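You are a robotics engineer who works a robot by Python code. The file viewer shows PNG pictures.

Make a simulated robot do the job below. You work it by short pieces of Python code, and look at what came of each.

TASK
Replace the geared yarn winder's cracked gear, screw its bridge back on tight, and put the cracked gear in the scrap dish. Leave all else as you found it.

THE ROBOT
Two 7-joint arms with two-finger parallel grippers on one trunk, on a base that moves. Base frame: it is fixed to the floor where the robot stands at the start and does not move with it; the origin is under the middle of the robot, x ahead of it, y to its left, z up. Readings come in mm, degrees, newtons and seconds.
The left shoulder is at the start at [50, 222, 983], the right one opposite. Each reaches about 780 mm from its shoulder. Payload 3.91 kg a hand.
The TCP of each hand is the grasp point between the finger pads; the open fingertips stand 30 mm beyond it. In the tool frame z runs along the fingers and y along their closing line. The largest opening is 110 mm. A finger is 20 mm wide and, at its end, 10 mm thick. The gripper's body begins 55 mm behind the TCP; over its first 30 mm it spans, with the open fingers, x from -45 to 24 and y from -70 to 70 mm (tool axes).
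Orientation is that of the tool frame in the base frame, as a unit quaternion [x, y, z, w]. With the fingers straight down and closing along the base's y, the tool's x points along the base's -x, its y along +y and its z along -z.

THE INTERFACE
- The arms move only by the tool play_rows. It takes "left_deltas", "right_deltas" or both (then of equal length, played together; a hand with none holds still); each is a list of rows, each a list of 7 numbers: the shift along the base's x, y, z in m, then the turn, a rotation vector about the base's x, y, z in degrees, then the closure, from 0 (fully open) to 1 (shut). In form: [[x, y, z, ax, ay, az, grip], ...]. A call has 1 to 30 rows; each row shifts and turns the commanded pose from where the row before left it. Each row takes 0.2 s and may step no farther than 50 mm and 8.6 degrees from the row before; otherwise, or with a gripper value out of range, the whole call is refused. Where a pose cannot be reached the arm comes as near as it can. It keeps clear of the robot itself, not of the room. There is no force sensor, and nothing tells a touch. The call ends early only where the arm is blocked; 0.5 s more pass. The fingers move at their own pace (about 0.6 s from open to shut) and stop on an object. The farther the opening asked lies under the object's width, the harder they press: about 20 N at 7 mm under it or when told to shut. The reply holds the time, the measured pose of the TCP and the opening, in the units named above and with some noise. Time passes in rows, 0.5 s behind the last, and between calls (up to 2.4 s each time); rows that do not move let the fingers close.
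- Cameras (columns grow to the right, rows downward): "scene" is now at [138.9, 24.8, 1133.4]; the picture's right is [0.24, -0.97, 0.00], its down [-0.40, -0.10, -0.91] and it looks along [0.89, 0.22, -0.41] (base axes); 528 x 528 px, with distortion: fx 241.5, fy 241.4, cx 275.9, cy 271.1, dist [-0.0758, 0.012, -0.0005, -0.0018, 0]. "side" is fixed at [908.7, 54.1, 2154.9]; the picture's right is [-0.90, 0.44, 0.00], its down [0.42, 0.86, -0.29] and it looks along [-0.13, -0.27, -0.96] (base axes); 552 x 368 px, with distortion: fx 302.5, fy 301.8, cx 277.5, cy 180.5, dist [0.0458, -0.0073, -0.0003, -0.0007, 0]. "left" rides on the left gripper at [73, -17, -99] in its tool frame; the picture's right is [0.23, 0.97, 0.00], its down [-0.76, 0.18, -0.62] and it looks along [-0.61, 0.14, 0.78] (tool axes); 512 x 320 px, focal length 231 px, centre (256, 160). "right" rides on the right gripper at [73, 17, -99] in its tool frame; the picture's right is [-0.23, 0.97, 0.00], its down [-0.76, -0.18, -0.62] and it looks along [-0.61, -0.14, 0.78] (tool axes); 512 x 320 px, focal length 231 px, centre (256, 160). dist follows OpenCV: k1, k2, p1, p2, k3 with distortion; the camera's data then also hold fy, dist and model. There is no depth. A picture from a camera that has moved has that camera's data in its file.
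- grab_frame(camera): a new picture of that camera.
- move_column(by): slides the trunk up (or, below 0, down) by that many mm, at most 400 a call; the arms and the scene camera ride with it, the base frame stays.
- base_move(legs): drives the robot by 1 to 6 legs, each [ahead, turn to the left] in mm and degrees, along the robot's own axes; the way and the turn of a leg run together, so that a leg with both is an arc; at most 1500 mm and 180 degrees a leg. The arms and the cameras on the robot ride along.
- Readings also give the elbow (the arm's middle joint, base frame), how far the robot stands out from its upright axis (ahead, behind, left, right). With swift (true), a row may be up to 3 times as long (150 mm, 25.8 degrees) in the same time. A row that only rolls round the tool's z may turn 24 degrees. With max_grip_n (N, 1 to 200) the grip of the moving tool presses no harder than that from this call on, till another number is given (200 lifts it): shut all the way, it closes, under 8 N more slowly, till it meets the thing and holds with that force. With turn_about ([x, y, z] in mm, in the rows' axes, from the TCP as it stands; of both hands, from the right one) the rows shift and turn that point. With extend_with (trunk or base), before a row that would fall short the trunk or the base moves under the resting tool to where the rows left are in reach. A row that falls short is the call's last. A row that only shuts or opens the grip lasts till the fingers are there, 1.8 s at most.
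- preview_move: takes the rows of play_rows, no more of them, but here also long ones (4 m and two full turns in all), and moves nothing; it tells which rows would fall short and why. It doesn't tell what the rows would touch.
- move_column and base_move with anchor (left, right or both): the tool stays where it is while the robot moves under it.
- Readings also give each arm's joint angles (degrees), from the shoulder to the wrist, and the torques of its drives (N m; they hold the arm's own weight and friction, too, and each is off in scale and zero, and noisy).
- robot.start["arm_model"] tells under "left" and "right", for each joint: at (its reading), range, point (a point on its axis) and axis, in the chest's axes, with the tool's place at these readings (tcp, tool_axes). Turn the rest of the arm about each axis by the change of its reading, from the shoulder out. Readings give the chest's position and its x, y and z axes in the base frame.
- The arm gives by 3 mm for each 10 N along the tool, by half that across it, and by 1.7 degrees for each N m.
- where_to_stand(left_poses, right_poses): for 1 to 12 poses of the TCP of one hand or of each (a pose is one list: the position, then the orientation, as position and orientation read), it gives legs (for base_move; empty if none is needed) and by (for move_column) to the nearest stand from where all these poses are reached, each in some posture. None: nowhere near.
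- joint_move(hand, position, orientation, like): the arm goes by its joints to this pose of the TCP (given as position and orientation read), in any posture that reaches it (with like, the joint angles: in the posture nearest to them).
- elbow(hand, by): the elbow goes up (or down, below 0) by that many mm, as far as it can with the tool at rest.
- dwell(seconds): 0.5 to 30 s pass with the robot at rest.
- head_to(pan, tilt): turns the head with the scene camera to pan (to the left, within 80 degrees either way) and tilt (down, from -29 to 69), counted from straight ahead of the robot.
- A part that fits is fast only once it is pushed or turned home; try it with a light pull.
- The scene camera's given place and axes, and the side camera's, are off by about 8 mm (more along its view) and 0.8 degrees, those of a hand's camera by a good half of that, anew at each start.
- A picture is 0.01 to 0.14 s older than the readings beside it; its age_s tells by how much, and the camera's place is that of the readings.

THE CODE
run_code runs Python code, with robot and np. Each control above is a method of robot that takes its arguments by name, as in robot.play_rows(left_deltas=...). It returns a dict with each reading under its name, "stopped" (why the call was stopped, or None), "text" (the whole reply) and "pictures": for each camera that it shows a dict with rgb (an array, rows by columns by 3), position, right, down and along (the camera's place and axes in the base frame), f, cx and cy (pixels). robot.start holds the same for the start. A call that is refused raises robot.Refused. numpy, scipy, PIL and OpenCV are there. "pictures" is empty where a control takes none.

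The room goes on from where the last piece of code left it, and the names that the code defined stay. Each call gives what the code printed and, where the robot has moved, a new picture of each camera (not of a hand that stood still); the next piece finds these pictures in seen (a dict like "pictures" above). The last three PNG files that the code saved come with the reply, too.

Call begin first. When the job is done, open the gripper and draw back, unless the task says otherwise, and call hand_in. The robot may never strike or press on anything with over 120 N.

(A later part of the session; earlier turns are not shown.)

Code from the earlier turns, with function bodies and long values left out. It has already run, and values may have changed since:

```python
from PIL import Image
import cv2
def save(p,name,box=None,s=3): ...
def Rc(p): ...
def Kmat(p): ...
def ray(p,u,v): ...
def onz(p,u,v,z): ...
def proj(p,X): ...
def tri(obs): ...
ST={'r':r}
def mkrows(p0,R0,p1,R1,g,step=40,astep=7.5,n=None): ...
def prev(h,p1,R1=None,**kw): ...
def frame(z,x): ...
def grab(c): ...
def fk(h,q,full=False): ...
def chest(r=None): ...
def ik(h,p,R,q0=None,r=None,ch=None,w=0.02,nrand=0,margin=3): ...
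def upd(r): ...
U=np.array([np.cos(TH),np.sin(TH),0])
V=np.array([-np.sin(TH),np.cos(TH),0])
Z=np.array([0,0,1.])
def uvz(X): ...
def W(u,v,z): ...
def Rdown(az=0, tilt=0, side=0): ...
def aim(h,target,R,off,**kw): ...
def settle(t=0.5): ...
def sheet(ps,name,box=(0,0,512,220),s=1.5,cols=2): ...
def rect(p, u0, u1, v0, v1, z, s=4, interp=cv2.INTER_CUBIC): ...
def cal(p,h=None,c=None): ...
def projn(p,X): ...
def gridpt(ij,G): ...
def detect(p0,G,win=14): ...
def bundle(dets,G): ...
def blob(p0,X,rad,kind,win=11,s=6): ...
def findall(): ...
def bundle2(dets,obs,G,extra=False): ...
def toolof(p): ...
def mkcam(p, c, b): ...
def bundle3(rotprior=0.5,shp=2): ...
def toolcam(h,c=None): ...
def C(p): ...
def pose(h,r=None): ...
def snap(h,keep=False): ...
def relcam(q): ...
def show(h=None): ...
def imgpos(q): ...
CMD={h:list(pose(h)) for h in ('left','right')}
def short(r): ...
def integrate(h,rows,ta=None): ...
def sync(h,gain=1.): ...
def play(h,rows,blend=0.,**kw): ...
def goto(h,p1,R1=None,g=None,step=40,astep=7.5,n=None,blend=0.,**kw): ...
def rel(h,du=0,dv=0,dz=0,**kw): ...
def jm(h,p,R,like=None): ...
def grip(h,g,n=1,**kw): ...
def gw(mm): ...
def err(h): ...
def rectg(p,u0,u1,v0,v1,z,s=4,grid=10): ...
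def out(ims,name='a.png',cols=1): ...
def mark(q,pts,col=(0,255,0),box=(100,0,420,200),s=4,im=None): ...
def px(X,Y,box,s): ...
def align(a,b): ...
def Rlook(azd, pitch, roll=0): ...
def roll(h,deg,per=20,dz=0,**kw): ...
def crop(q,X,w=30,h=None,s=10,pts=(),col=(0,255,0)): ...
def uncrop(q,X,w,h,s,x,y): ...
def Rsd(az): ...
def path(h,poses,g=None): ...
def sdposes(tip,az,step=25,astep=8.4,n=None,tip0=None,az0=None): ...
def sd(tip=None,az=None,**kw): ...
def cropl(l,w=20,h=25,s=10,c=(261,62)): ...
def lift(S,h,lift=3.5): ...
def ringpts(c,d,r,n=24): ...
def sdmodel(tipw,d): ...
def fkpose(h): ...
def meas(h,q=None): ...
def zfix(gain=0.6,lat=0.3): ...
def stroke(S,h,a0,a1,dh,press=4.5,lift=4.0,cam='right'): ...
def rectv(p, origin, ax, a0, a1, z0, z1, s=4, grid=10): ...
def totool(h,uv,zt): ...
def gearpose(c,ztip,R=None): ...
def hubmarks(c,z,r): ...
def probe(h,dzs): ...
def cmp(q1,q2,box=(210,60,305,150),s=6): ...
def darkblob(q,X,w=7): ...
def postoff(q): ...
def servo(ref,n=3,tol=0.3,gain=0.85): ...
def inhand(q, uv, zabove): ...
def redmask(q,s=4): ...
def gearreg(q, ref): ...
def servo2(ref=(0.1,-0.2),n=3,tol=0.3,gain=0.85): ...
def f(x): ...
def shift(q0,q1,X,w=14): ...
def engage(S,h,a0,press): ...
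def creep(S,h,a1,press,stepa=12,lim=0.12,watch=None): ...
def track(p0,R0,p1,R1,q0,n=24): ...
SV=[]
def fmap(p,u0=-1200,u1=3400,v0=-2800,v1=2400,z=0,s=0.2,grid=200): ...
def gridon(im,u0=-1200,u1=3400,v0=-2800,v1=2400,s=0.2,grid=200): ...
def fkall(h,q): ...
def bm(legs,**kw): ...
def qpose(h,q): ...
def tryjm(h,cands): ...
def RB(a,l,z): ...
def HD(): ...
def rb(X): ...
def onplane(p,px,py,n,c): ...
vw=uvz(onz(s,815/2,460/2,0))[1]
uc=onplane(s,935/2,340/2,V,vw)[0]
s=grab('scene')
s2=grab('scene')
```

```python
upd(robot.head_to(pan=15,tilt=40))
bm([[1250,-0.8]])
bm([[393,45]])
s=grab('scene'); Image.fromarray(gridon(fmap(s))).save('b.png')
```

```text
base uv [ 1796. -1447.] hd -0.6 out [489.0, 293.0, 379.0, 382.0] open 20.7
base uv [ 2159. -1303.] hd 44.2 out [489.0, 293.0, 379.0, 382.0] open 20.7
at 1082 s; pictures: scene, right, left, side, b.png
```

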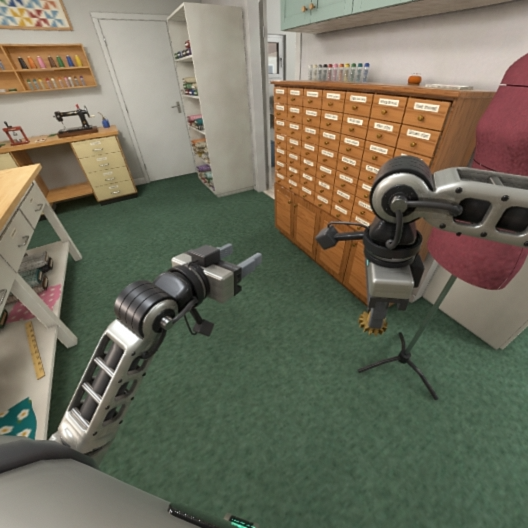

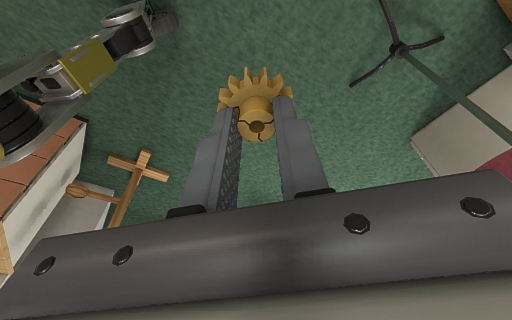

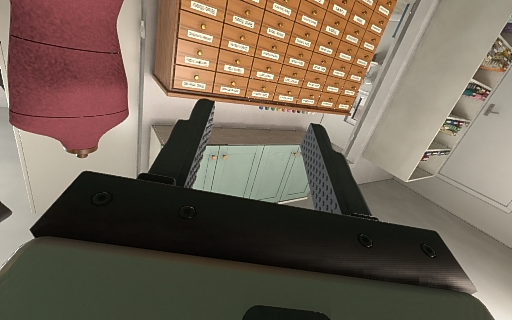

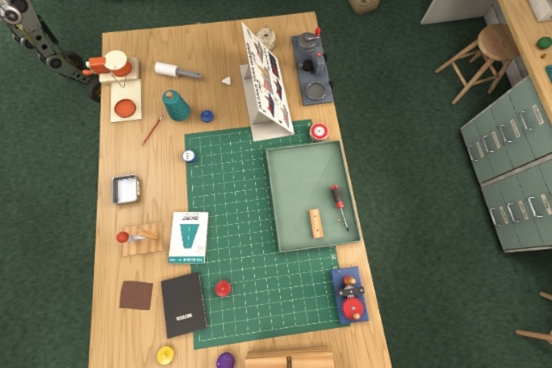

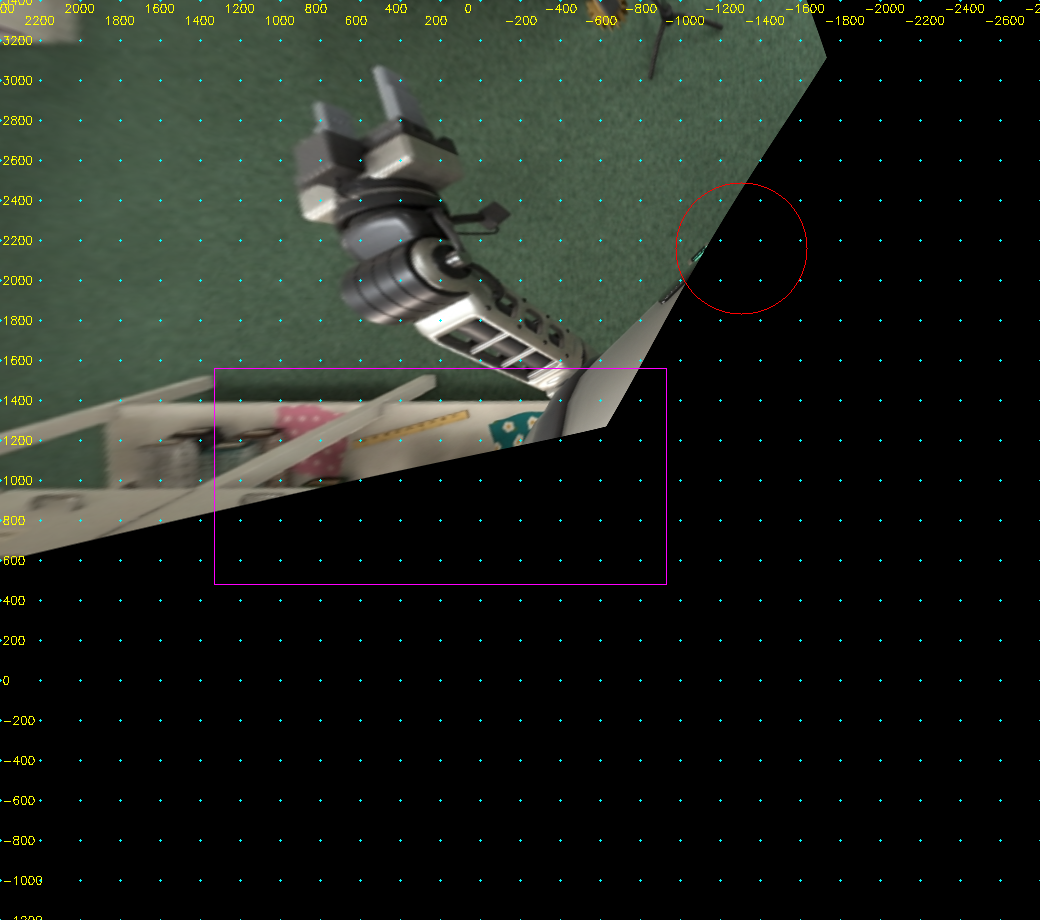

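```python
bm([[400,45.8],[715,0]])
bm([[0,180-HD()]])
upd(robot.head_to(pan=0,tilt=35))
s=grab('scene'); save(s,'a.png',s=2)
show()
```

```text
base uv [2303. -235.] hd 89.9 out [491.0, 293.0, 379.0, 382.0] open 20.7
base uv [2303. -232.] hd 178.7 out [490.0, 293.0, 379.0, 382.0] open 20.7
left [1851.   -412.16 1083.66] x [0.209, -0.044, -0.977] z [-0.939, 0.27, -0.213] open 60.3 q [-3.5, 19.4, -4.2, 138.3, -164.3, 53.1, -171.6]
right [1907.27 -156.64 1071.44] x [0.005, -0.995, -0.104] z [-0.001, 0.104, -0.995] open 20.7 q [95.8, 24.7, -91.5, 104.6, -86.0, 95.5, -11.7]
at 1094 s; pictures: scene, right, left, side, a.png
```

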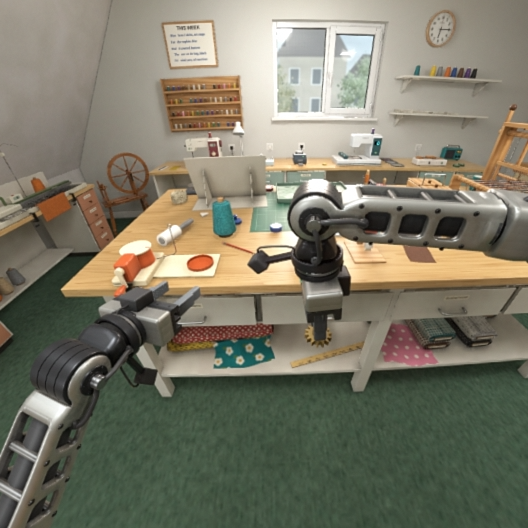

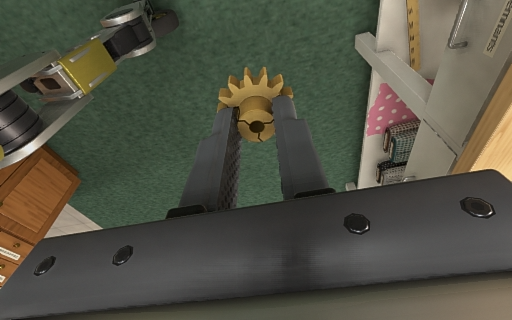

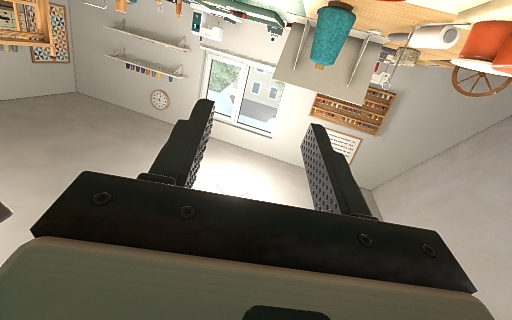

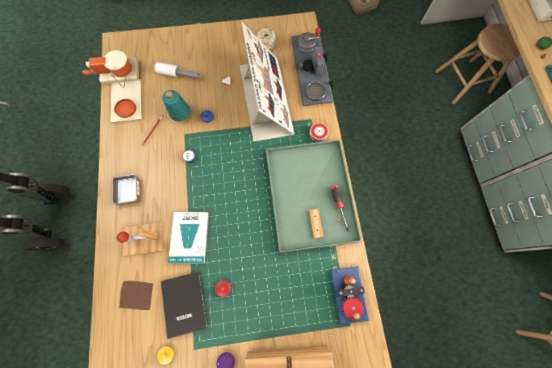

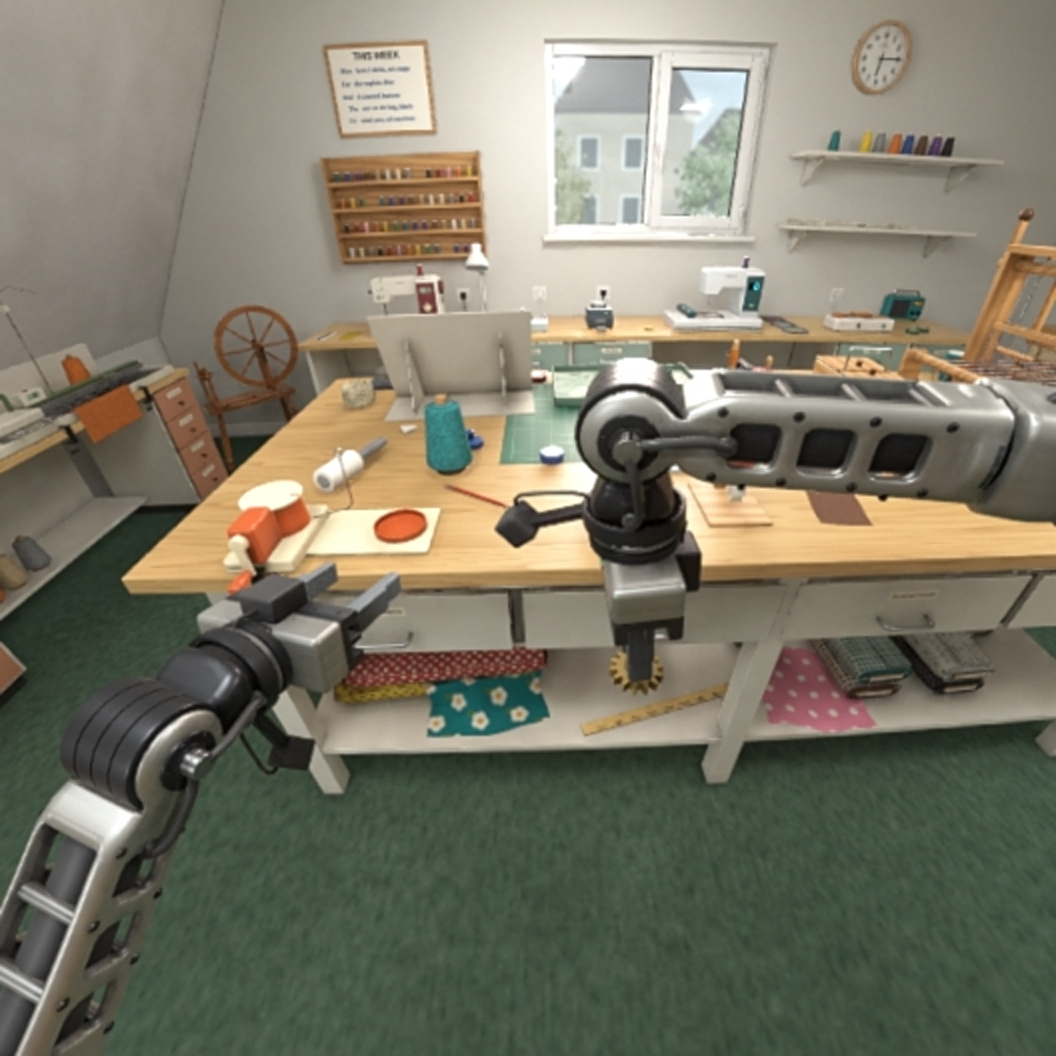

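```python
goto('left',RB(440,190,1170),Rlook(HD()-18,15,180))
show('left'); print(rb(ST['r']['left_elbow']))
rel('right',dz=20)
bm([[350,1.0]])
upd(robot.head_to(pan=-10,tilt=45))
s=grab('scene'); save(s,'a.png',s=2); show()
```

```text
left [1858.56 -412.08 1169.46] x [0.245, -0.085, -0.966] z [-0.911, 0.321, -0.259] open 60.3 q [16.6, 39.4, -8.2, 143.8, -152.2, 69.4, -153.0]
[ 135.  405. 1015.]
base uv [1952. -226.] hd 179.6 out [485.0, 293.0, 478.0, 381.0] open 20.7
left [1508.31 -411.32 1169.46] x [0.245, -0.084, -0.966] z [-0.915, 0.31, -0.259] open 60.3 q [16.5, 39.3, -8.1, 143.8, -152.2, 69.2, -153.1]
right [1554.84 -154.39 1092.04] x [0.015, -0.994, -0.105] z [-0.003, 0.105, -0.994] open 20.7 q [97.6, 24.6, -89.9, 104.2, -83.8, 97.4, -11.9]
at 1099 s; pictures: scene, right, left, side, a.png
```

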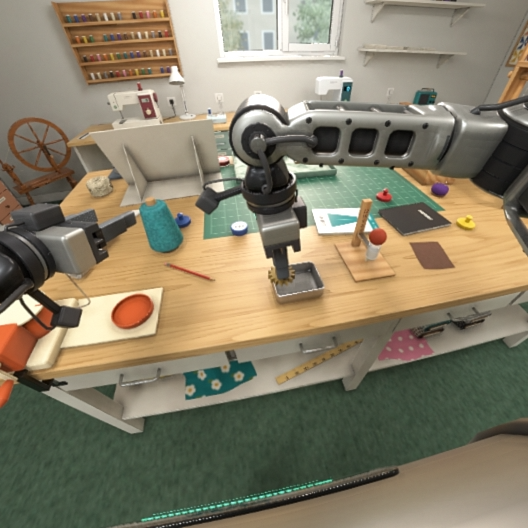

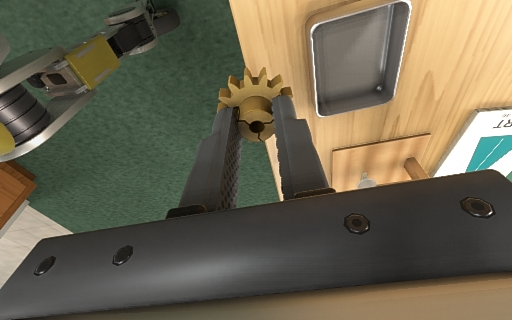

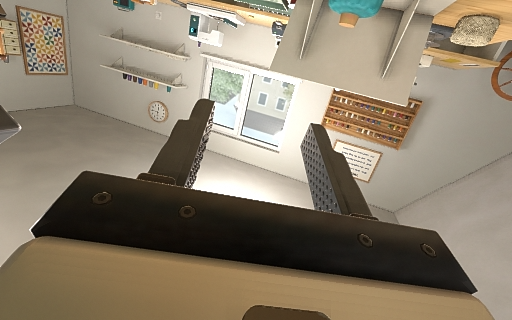

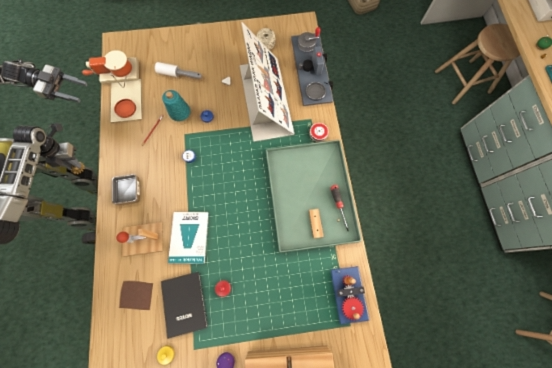

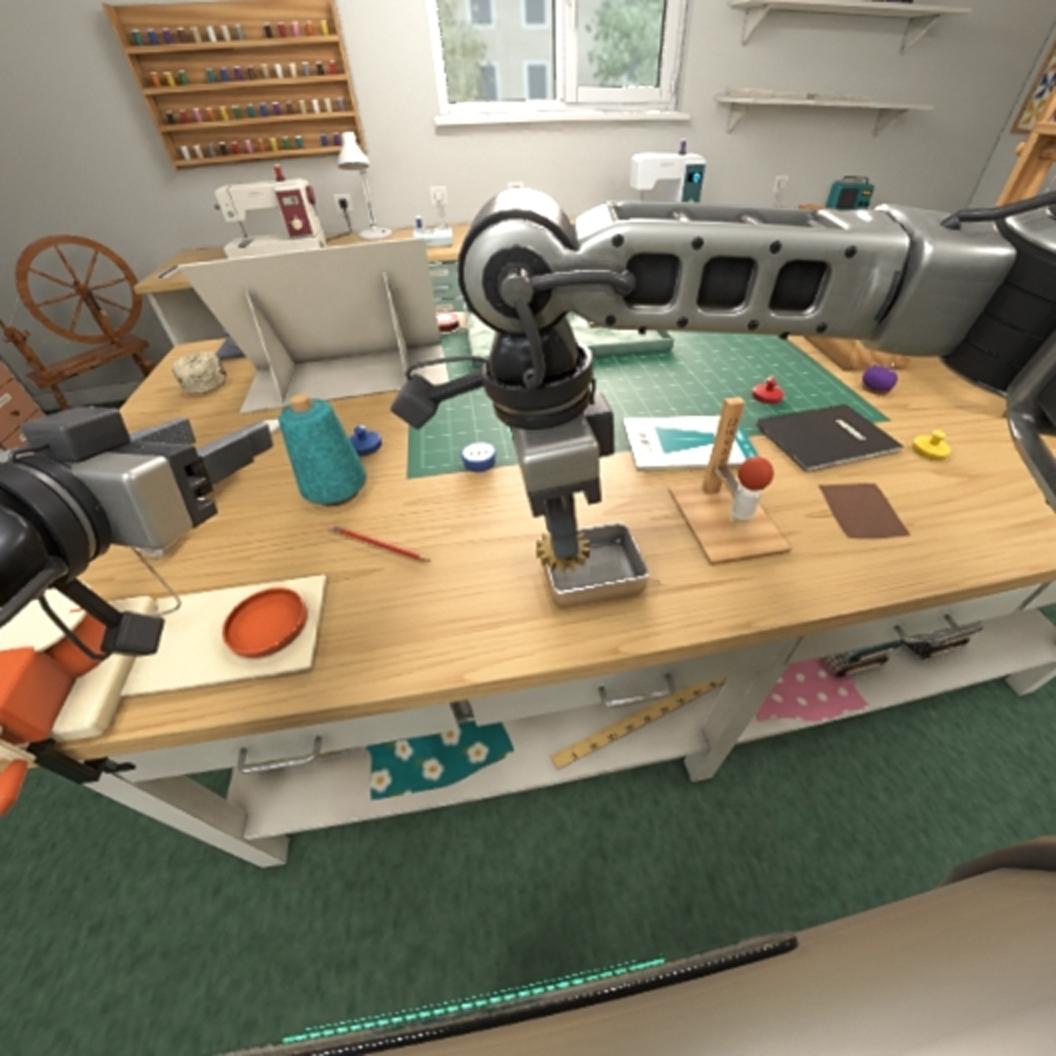

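```python
d1=snap('right')
goto('right',W(1445,-85,1060),step=25); settle(); d2=snap('right')
goto('right',W(1445,-75,1005),step=20); settle(); d3=snap('right')
save(d1,'a.png',box=(280,0,440,140),s=5); save(d2,'b.png',box=(160,0,360,200),s=4); save(d3,'c.png',box=(160,0,360,200),s=4)
show('right')
```

```text
right [1445.79  -76.91 1005.14] x [0.015, -0.995, -0.103] z [-0.003, 0.103, -0.995] open 20.7 q [88.3, 28.0, -95.1, 81.6, -94.4, 88.7, -37.5]
at 1103 s; pictures: scene, right, side, a.png, b.png, c.png
```

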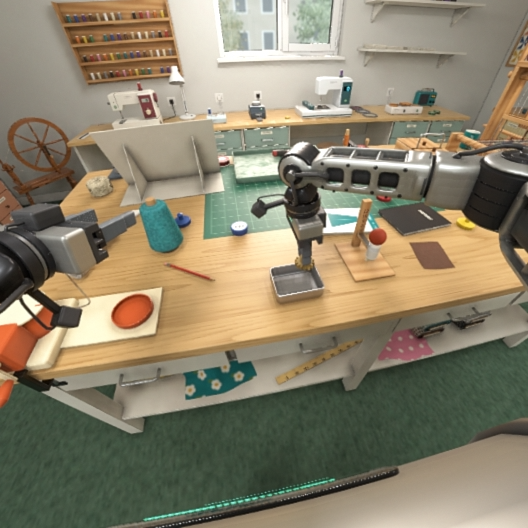

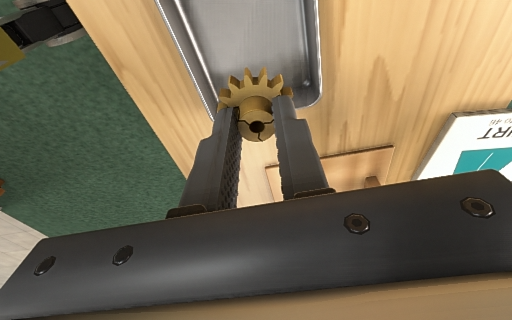

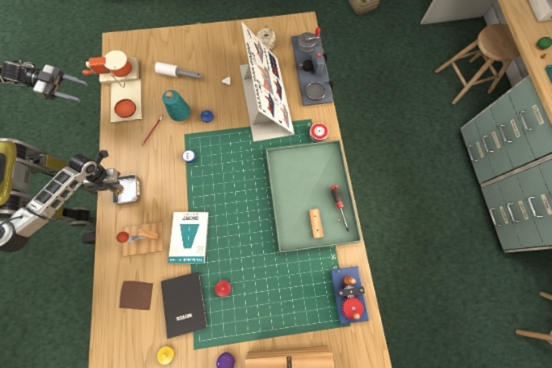

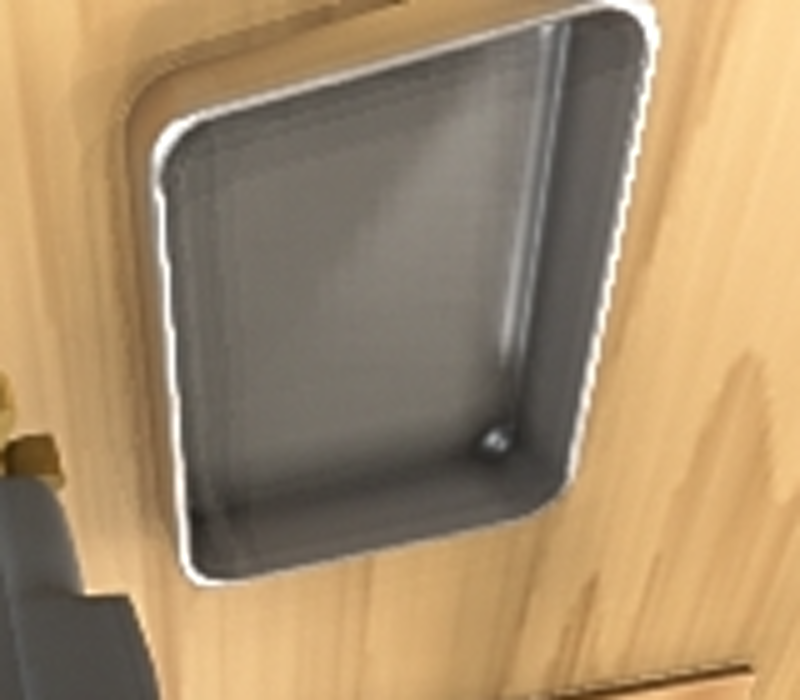

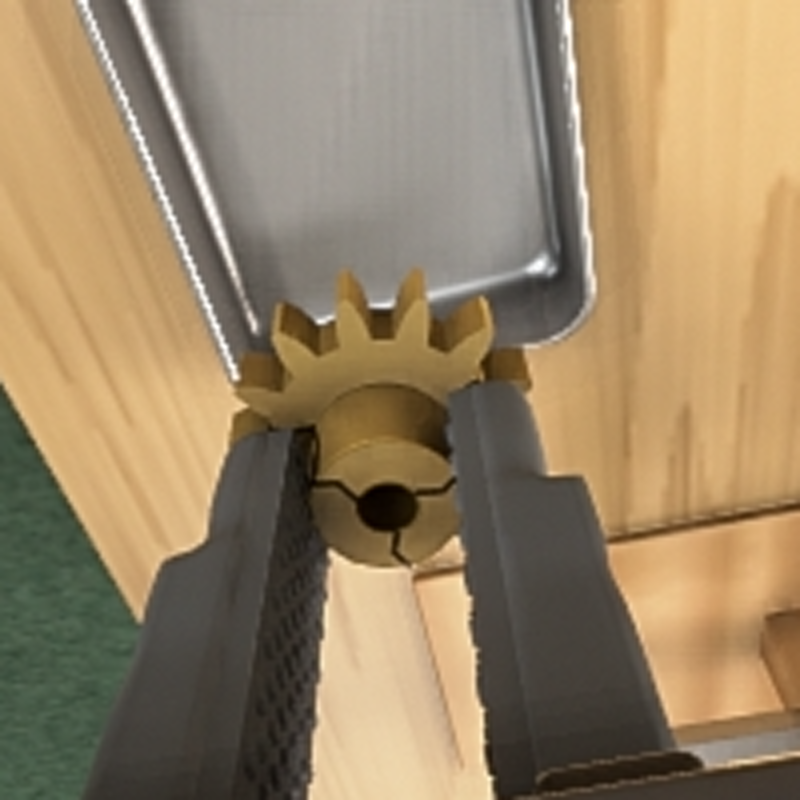

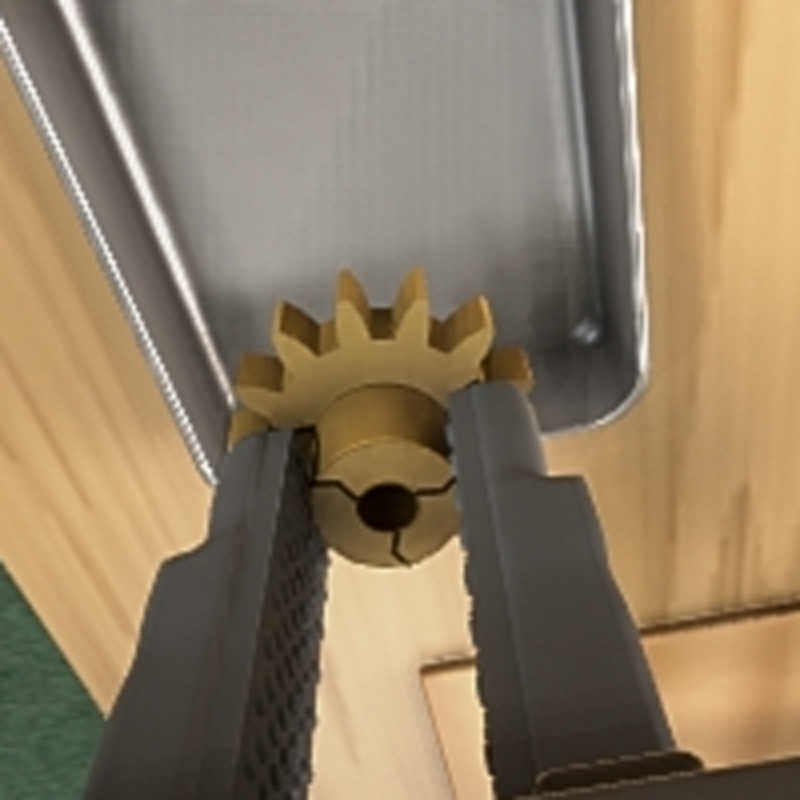

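```python
f1=lambda x,y:(280+(x+.5)/5-.5,(y+.5)/5-.5); f2=lambda x,y:(160+(x+.5)/4-.5,(y+.5)/4-.5)
X,e=tri([(d1,*f1(565,497)),(d2,*f2(580,325)),(d3,*f2(632,408))]); print('rim corner',uvz(X),e.round(1)); zr=X[2]
X,e=tri([(d1,*f1(495,440)),(d2,*f2(543,266)),(d3,*f2(586,332))]); print('floor corner',uvz(X),e.round(1))
for xy in [(160,140),(650,12),(565,497),(192,578)]: print(uvz(onz(d1,*f1(*xy),zr)))
out([rectg(d,1370,1520,-190,-10,zr,3,grid=20) for d in (d1,d2,d3)],'a.png',cols=3)
```

```text
rim corner [1401.05  -43.9   926.83] [1.9 1.5 0.6]
floor corner [1405.28  -45.16  895.51] [0.5 1.  1.1]
[1495.03 -148.52  926.83]
[1405.46 -149.98  926.83]
[1400.93  -46.08  926.83]
[1491.72  -43.34  926.83]
at 1103 s; pictures: a.png
```

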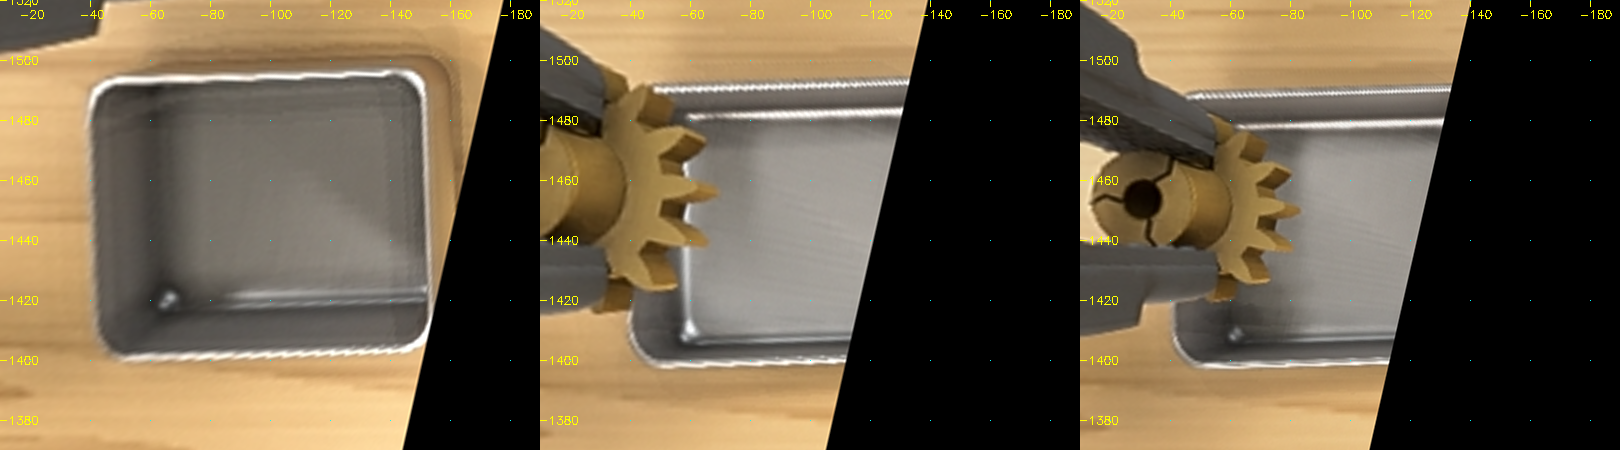

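```python
goto('right',W(1445.5,-98.5,1000),step=20)
goto('right',W(1445.5,-98.5,950),step=12); settle()
print(ST['r']['right_joint torques'],uvz(ST['r']['right_elbow']))
probe('right',[-4,-3,-3,-2,-2])
q=snap('right'); save(q,'a.png',box=(130,0,390,220),s=3); save(grab('scene'),'b.png',box=(230,160,400,320),s=5)
```

```text
[14.32, 0.9, 4.76, 1.17, -0.14, 0.06, 0.02] [1627.62  101.6  1197.9 ]
946.0 [-0.68 -0.35  0.28] [14.0, 0.96, 4.58, 1.22, -0.21, -0.05, 0.06]
943.0 [-0.52 -1.12 -0.54] [13.63, 1.66, 4.44, 1.34, -0.22, -0.06, 0.0]
940.0 [-0.4   0.06 -0.33] [13.86, 0.63, 4.58, 1.04, -0.19, -0.03, 0.0]
938.0 [-1.38 -0.19 -0.66] [13.95, 0.72, 4.54, 1.08, -0.2, -0.05, 0.03]
936.0 [0.18 0.55 1.08] [13.85, 0.63, 4.53, 0.88, -0.19, -0.05, 0.02]
at 1109 s; pictures: scene, right, side, a.png, b.png
```

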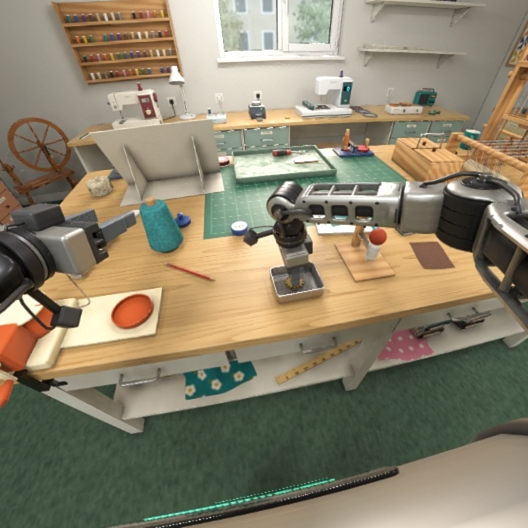

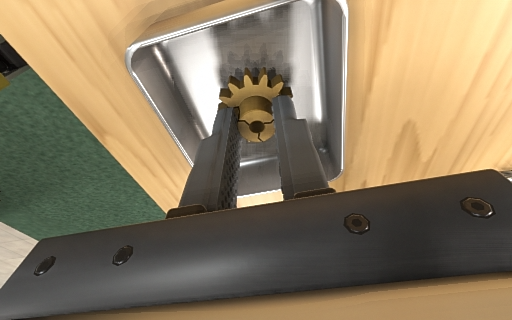

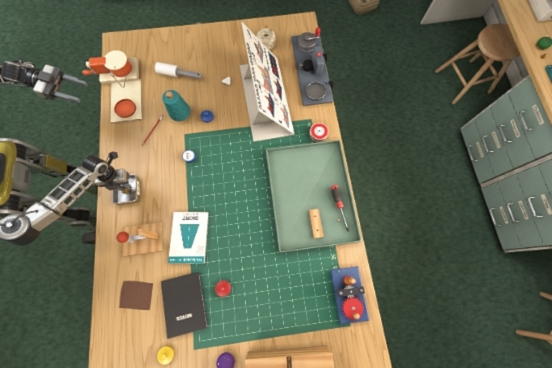

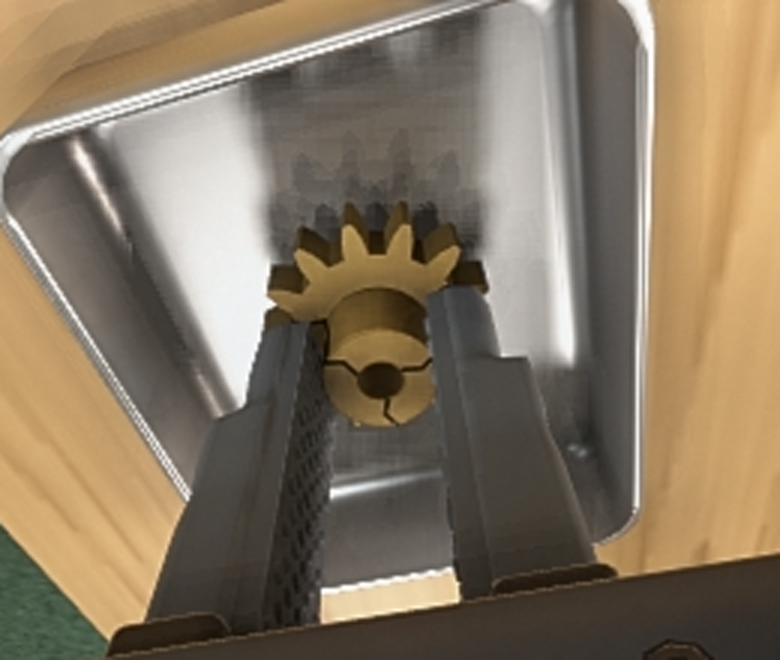

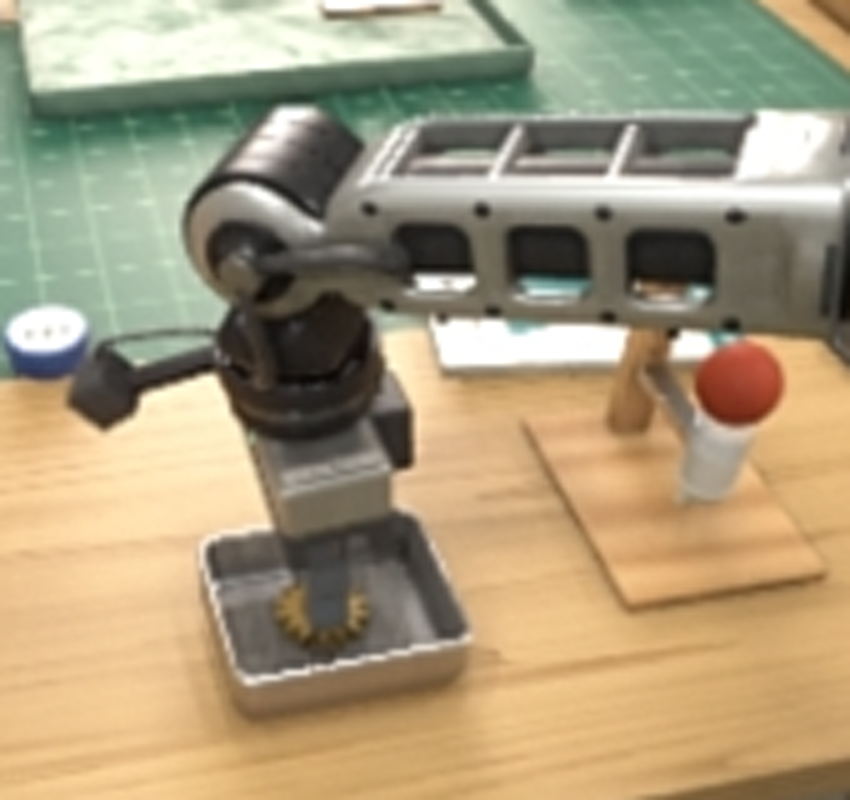

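```python
t0=np.array([13.88,0.7,4.55,1.03])
for i in range(10):
    r=rel('right',dz=-1.5,step=2); t=np.array(r['right_joint torques']); dz=(meas('right')-CMD['right'][0])[2]
    print(CMD['right'][0][2].round(1),round(dz,1),t)
    if t[0]<t0[0]-0.7: break
q=snap('right'); save(q,'a.png',box=(130,0,390,220),s=3)
```

```text
934.5 -0.2 [13.98  0.74  4.5   1.09 -0.19 -0.05  0.01]
933.0 0.2 [13.92  0.56  4.54  1.03 -0.19 -0.05  0.01]
931.5 0.3 [13.86  0.64  4.53  1.01 -0.17 -0.02  0.02]
930.0 -0.2 [13.84  0.66  4.54  1.02 -0.18 -0.03  0.02]
928.5 0.7 [13.64  0.51  4.14  0.95 -0.09  0.01 -0.02]
927.0 2.2 [12.11  0.56  3.85  0.89 -0.1  -0.14 -0.02]
at 1112 s; pictures: scene, right, side, a.png
```

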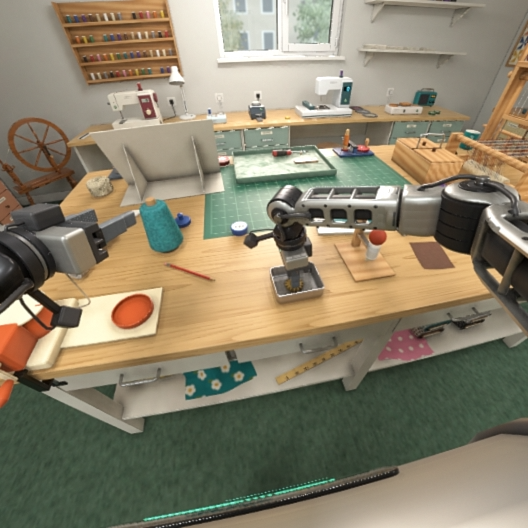

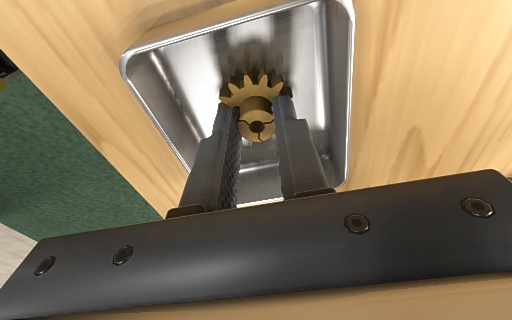

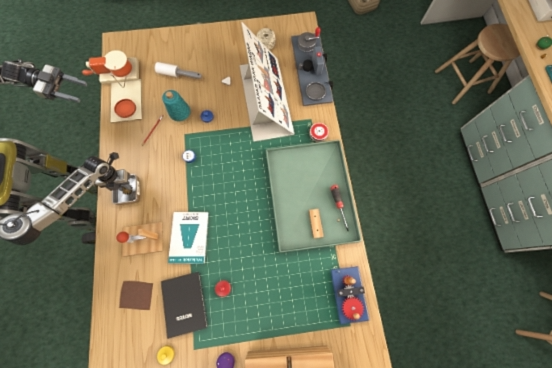

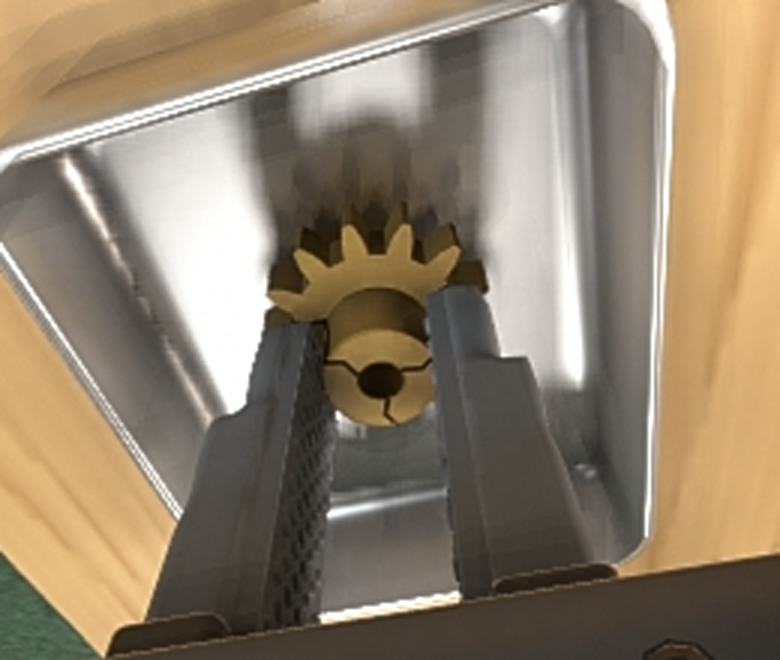

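```python
rel('right',dz=1.5,step=2)
grip('right',gw(26),2); grip('right',gw(35),2); settle()
rel('right',dz=30,step=10); rel('right',dz=70,dv=-15,step=25); settle()
q=snap('right'); save(q,'a.png',box=(130,0,390,220),s=3)
goto('right',W(1560,-150,1090),g=0.0,step=30)
goto('right',CMD['right'][0]+Z*5,g=0.0); settle()
q=snap('right'); save(q,'b.png',box=(260,0,460,160),s=4)
show()
```

```text
left [1508.31 -411.32 1169.46] x [0.245, -0.084, -0.966] z [-0.915, 0.31, -0.259] open 60.3 q [16.5, 39.4, -8.1, 143.8, -152.2, 69.2, -153.1]
right [1557.57 -150.53 1095.84] x [0.018, -0.994, -0.107] z [-0.005, 0.107, -0.994] open 109.7 q [97.3, 25.6, -88.9, 105.5, -83.8, 98.2, -11.6]
at 1119 s; pictures: scene, right, side, a.png, b.png
```

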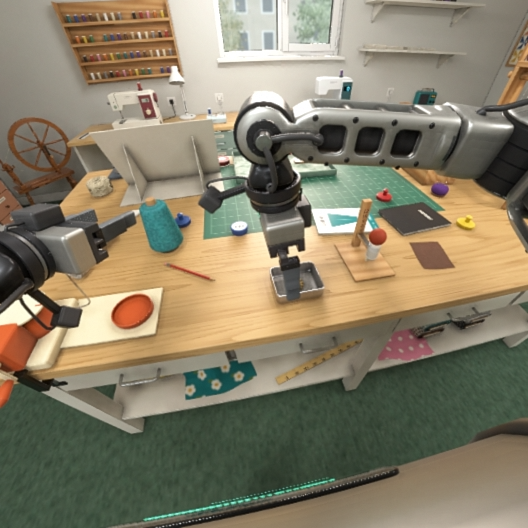

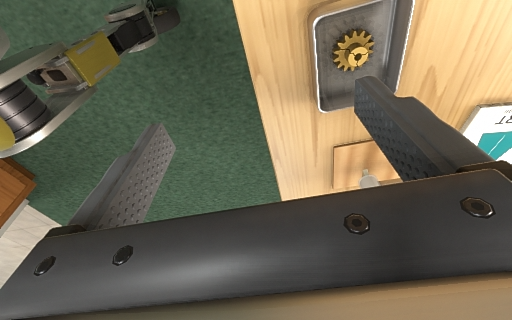

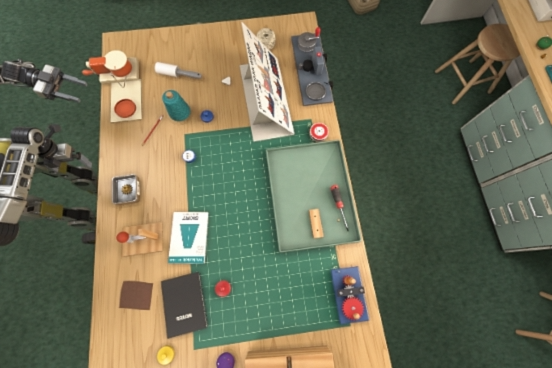

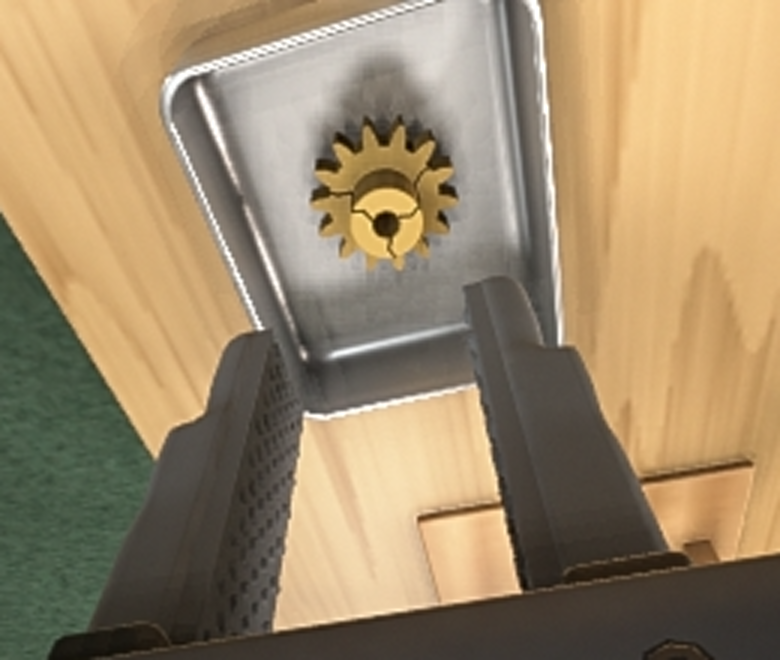

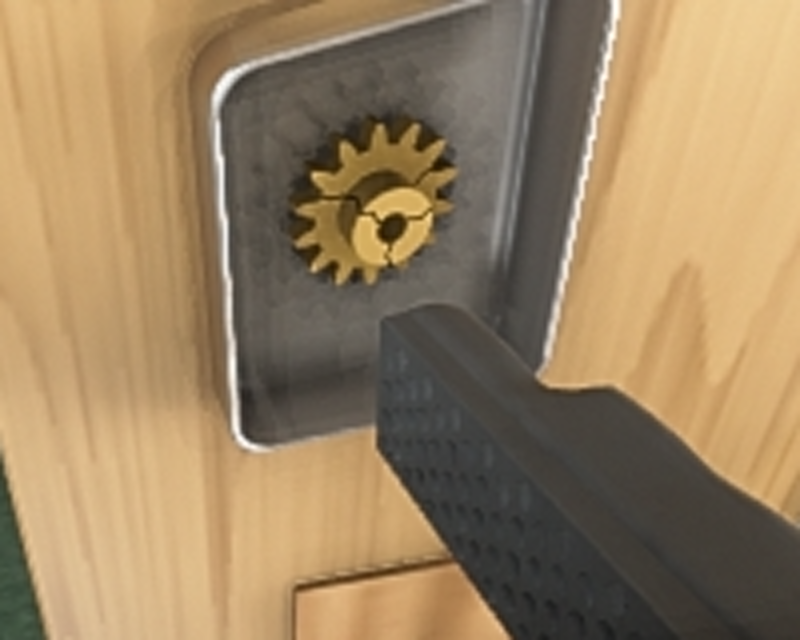

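```python
grip('left',0.0,2)
bm([[-250,0]])
upd(robot.head_to(pan=10,tilt=30))
s0=robot.start['pictures']['side']; s1=grab('side')
big=lambda a:cv2.resize(a[0:368,70:400],None,fx=2.5,fy=2.5,interpolation=cv2.INTER_CUBIC)
out([big(s0['rgb']),big(s1['rgb'])],'a.png',cols=2)
a=s0['rgb'].astype(float); b=s1['rgb'].astype(float); b*=np.median(a[50:350,100:340]/(b[50:350,100:340]+1e-3),axis=(0,1))
df=np.clip(np.abs(cv2.GaussianBlur(a,(3,3),0)-cv2.GaussianBlur(b,(3,3),0))*3,0,255).astype(np.uint8)
save(df,'b.png',s=2); show()
```

```text
base uv [2202. -229.] hd 179.1 out [492.0, 293.0, 479.0, 387.0] open 109.7
left [1758.51 -412.42 1168.16] x [0.245, -0.086, -0.966] z [-0.913, 0.314, -0.259] open 109.7 q [16.5, 39.4, -8.1, 143.8, -152.2, 69.2, -153.1]
right [1809.63 -152.17 1094.34] x [0.012, -0.994, -0.105] z [-0.003, 0.105, -0.994] open 109.7 q [97.3, 25.6, -88.9, 105.6, -83.8, 98.2, -11.6]
at 1123 s; pictures: scene, right, left, side, a.png, b.png
```

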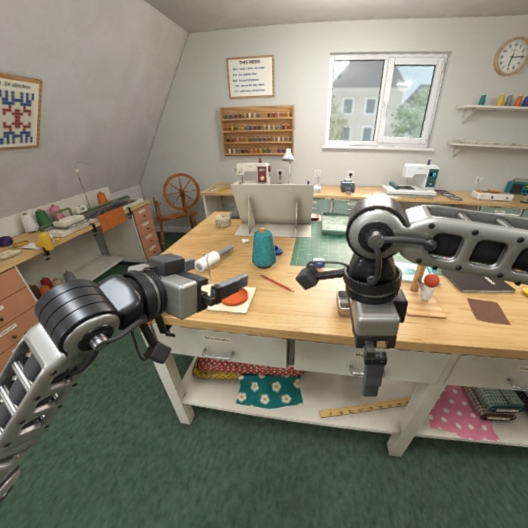

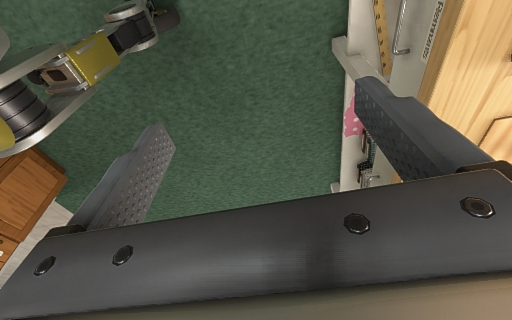

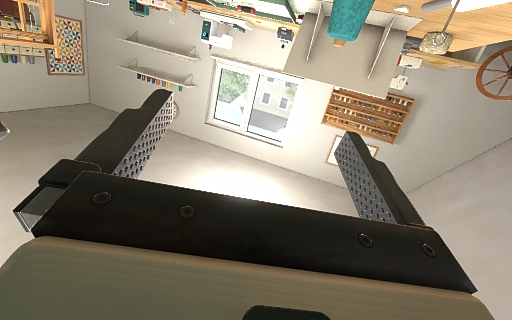

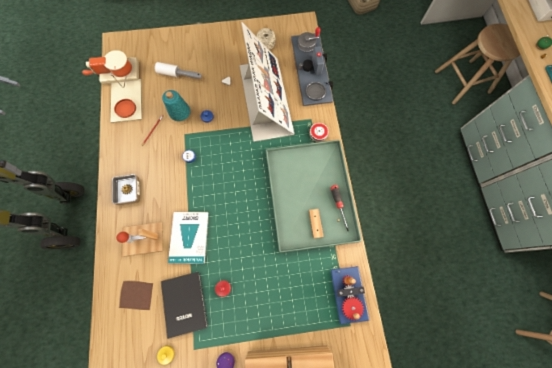

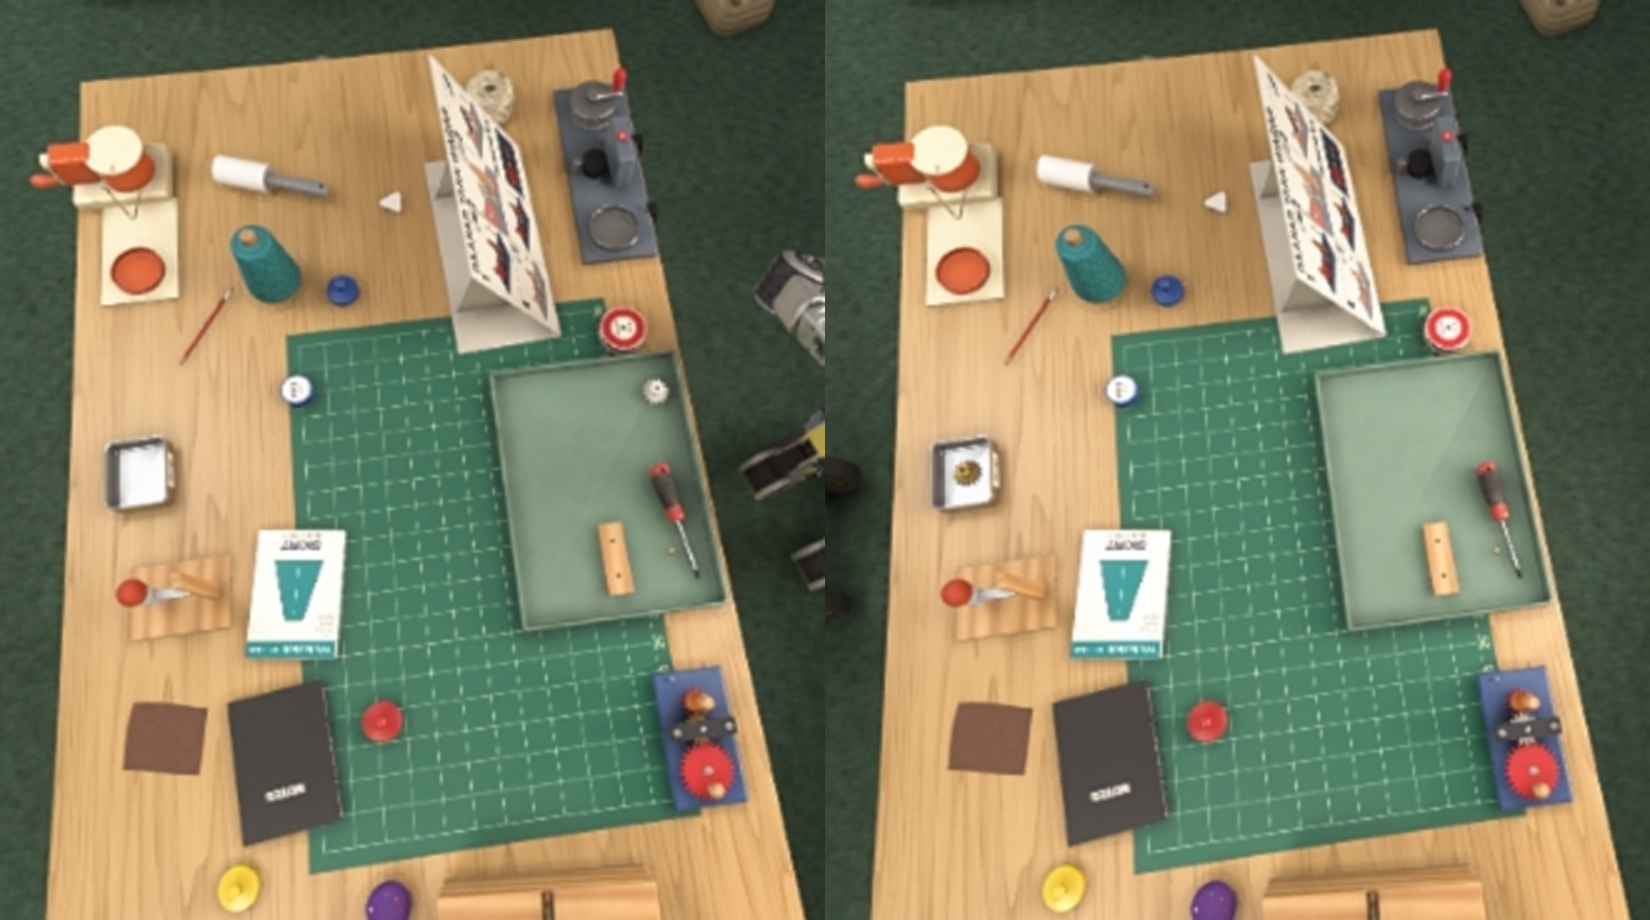

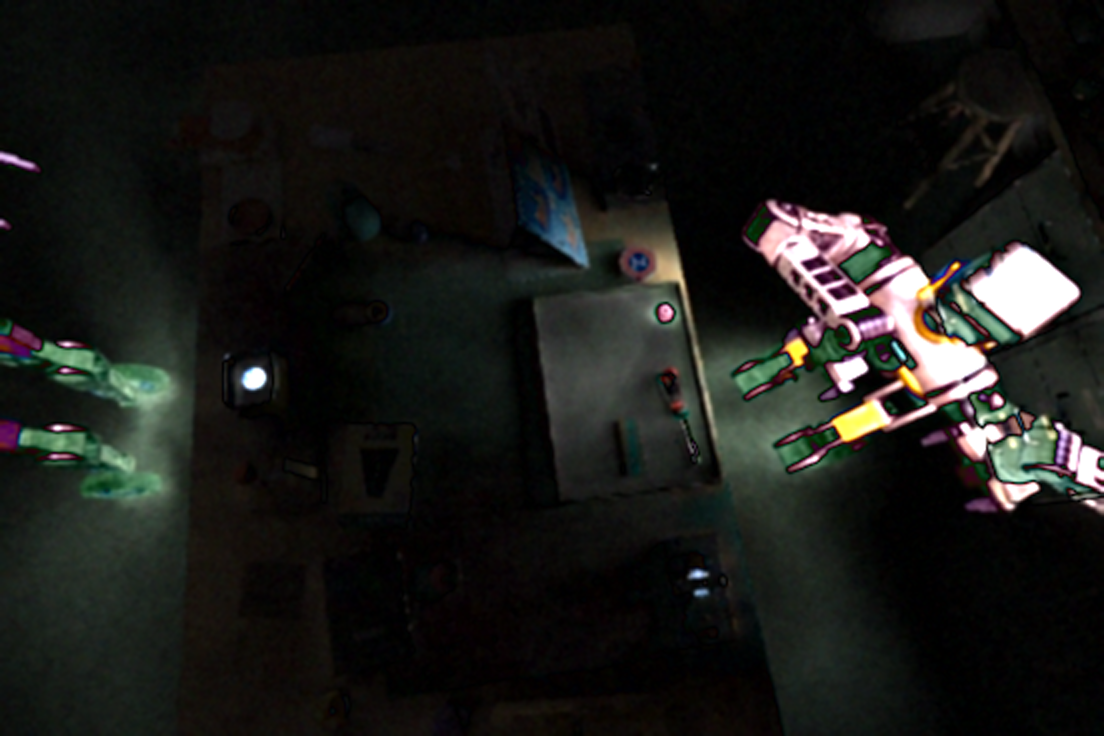

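Request:
hand_in()

```text
Handed in.
```

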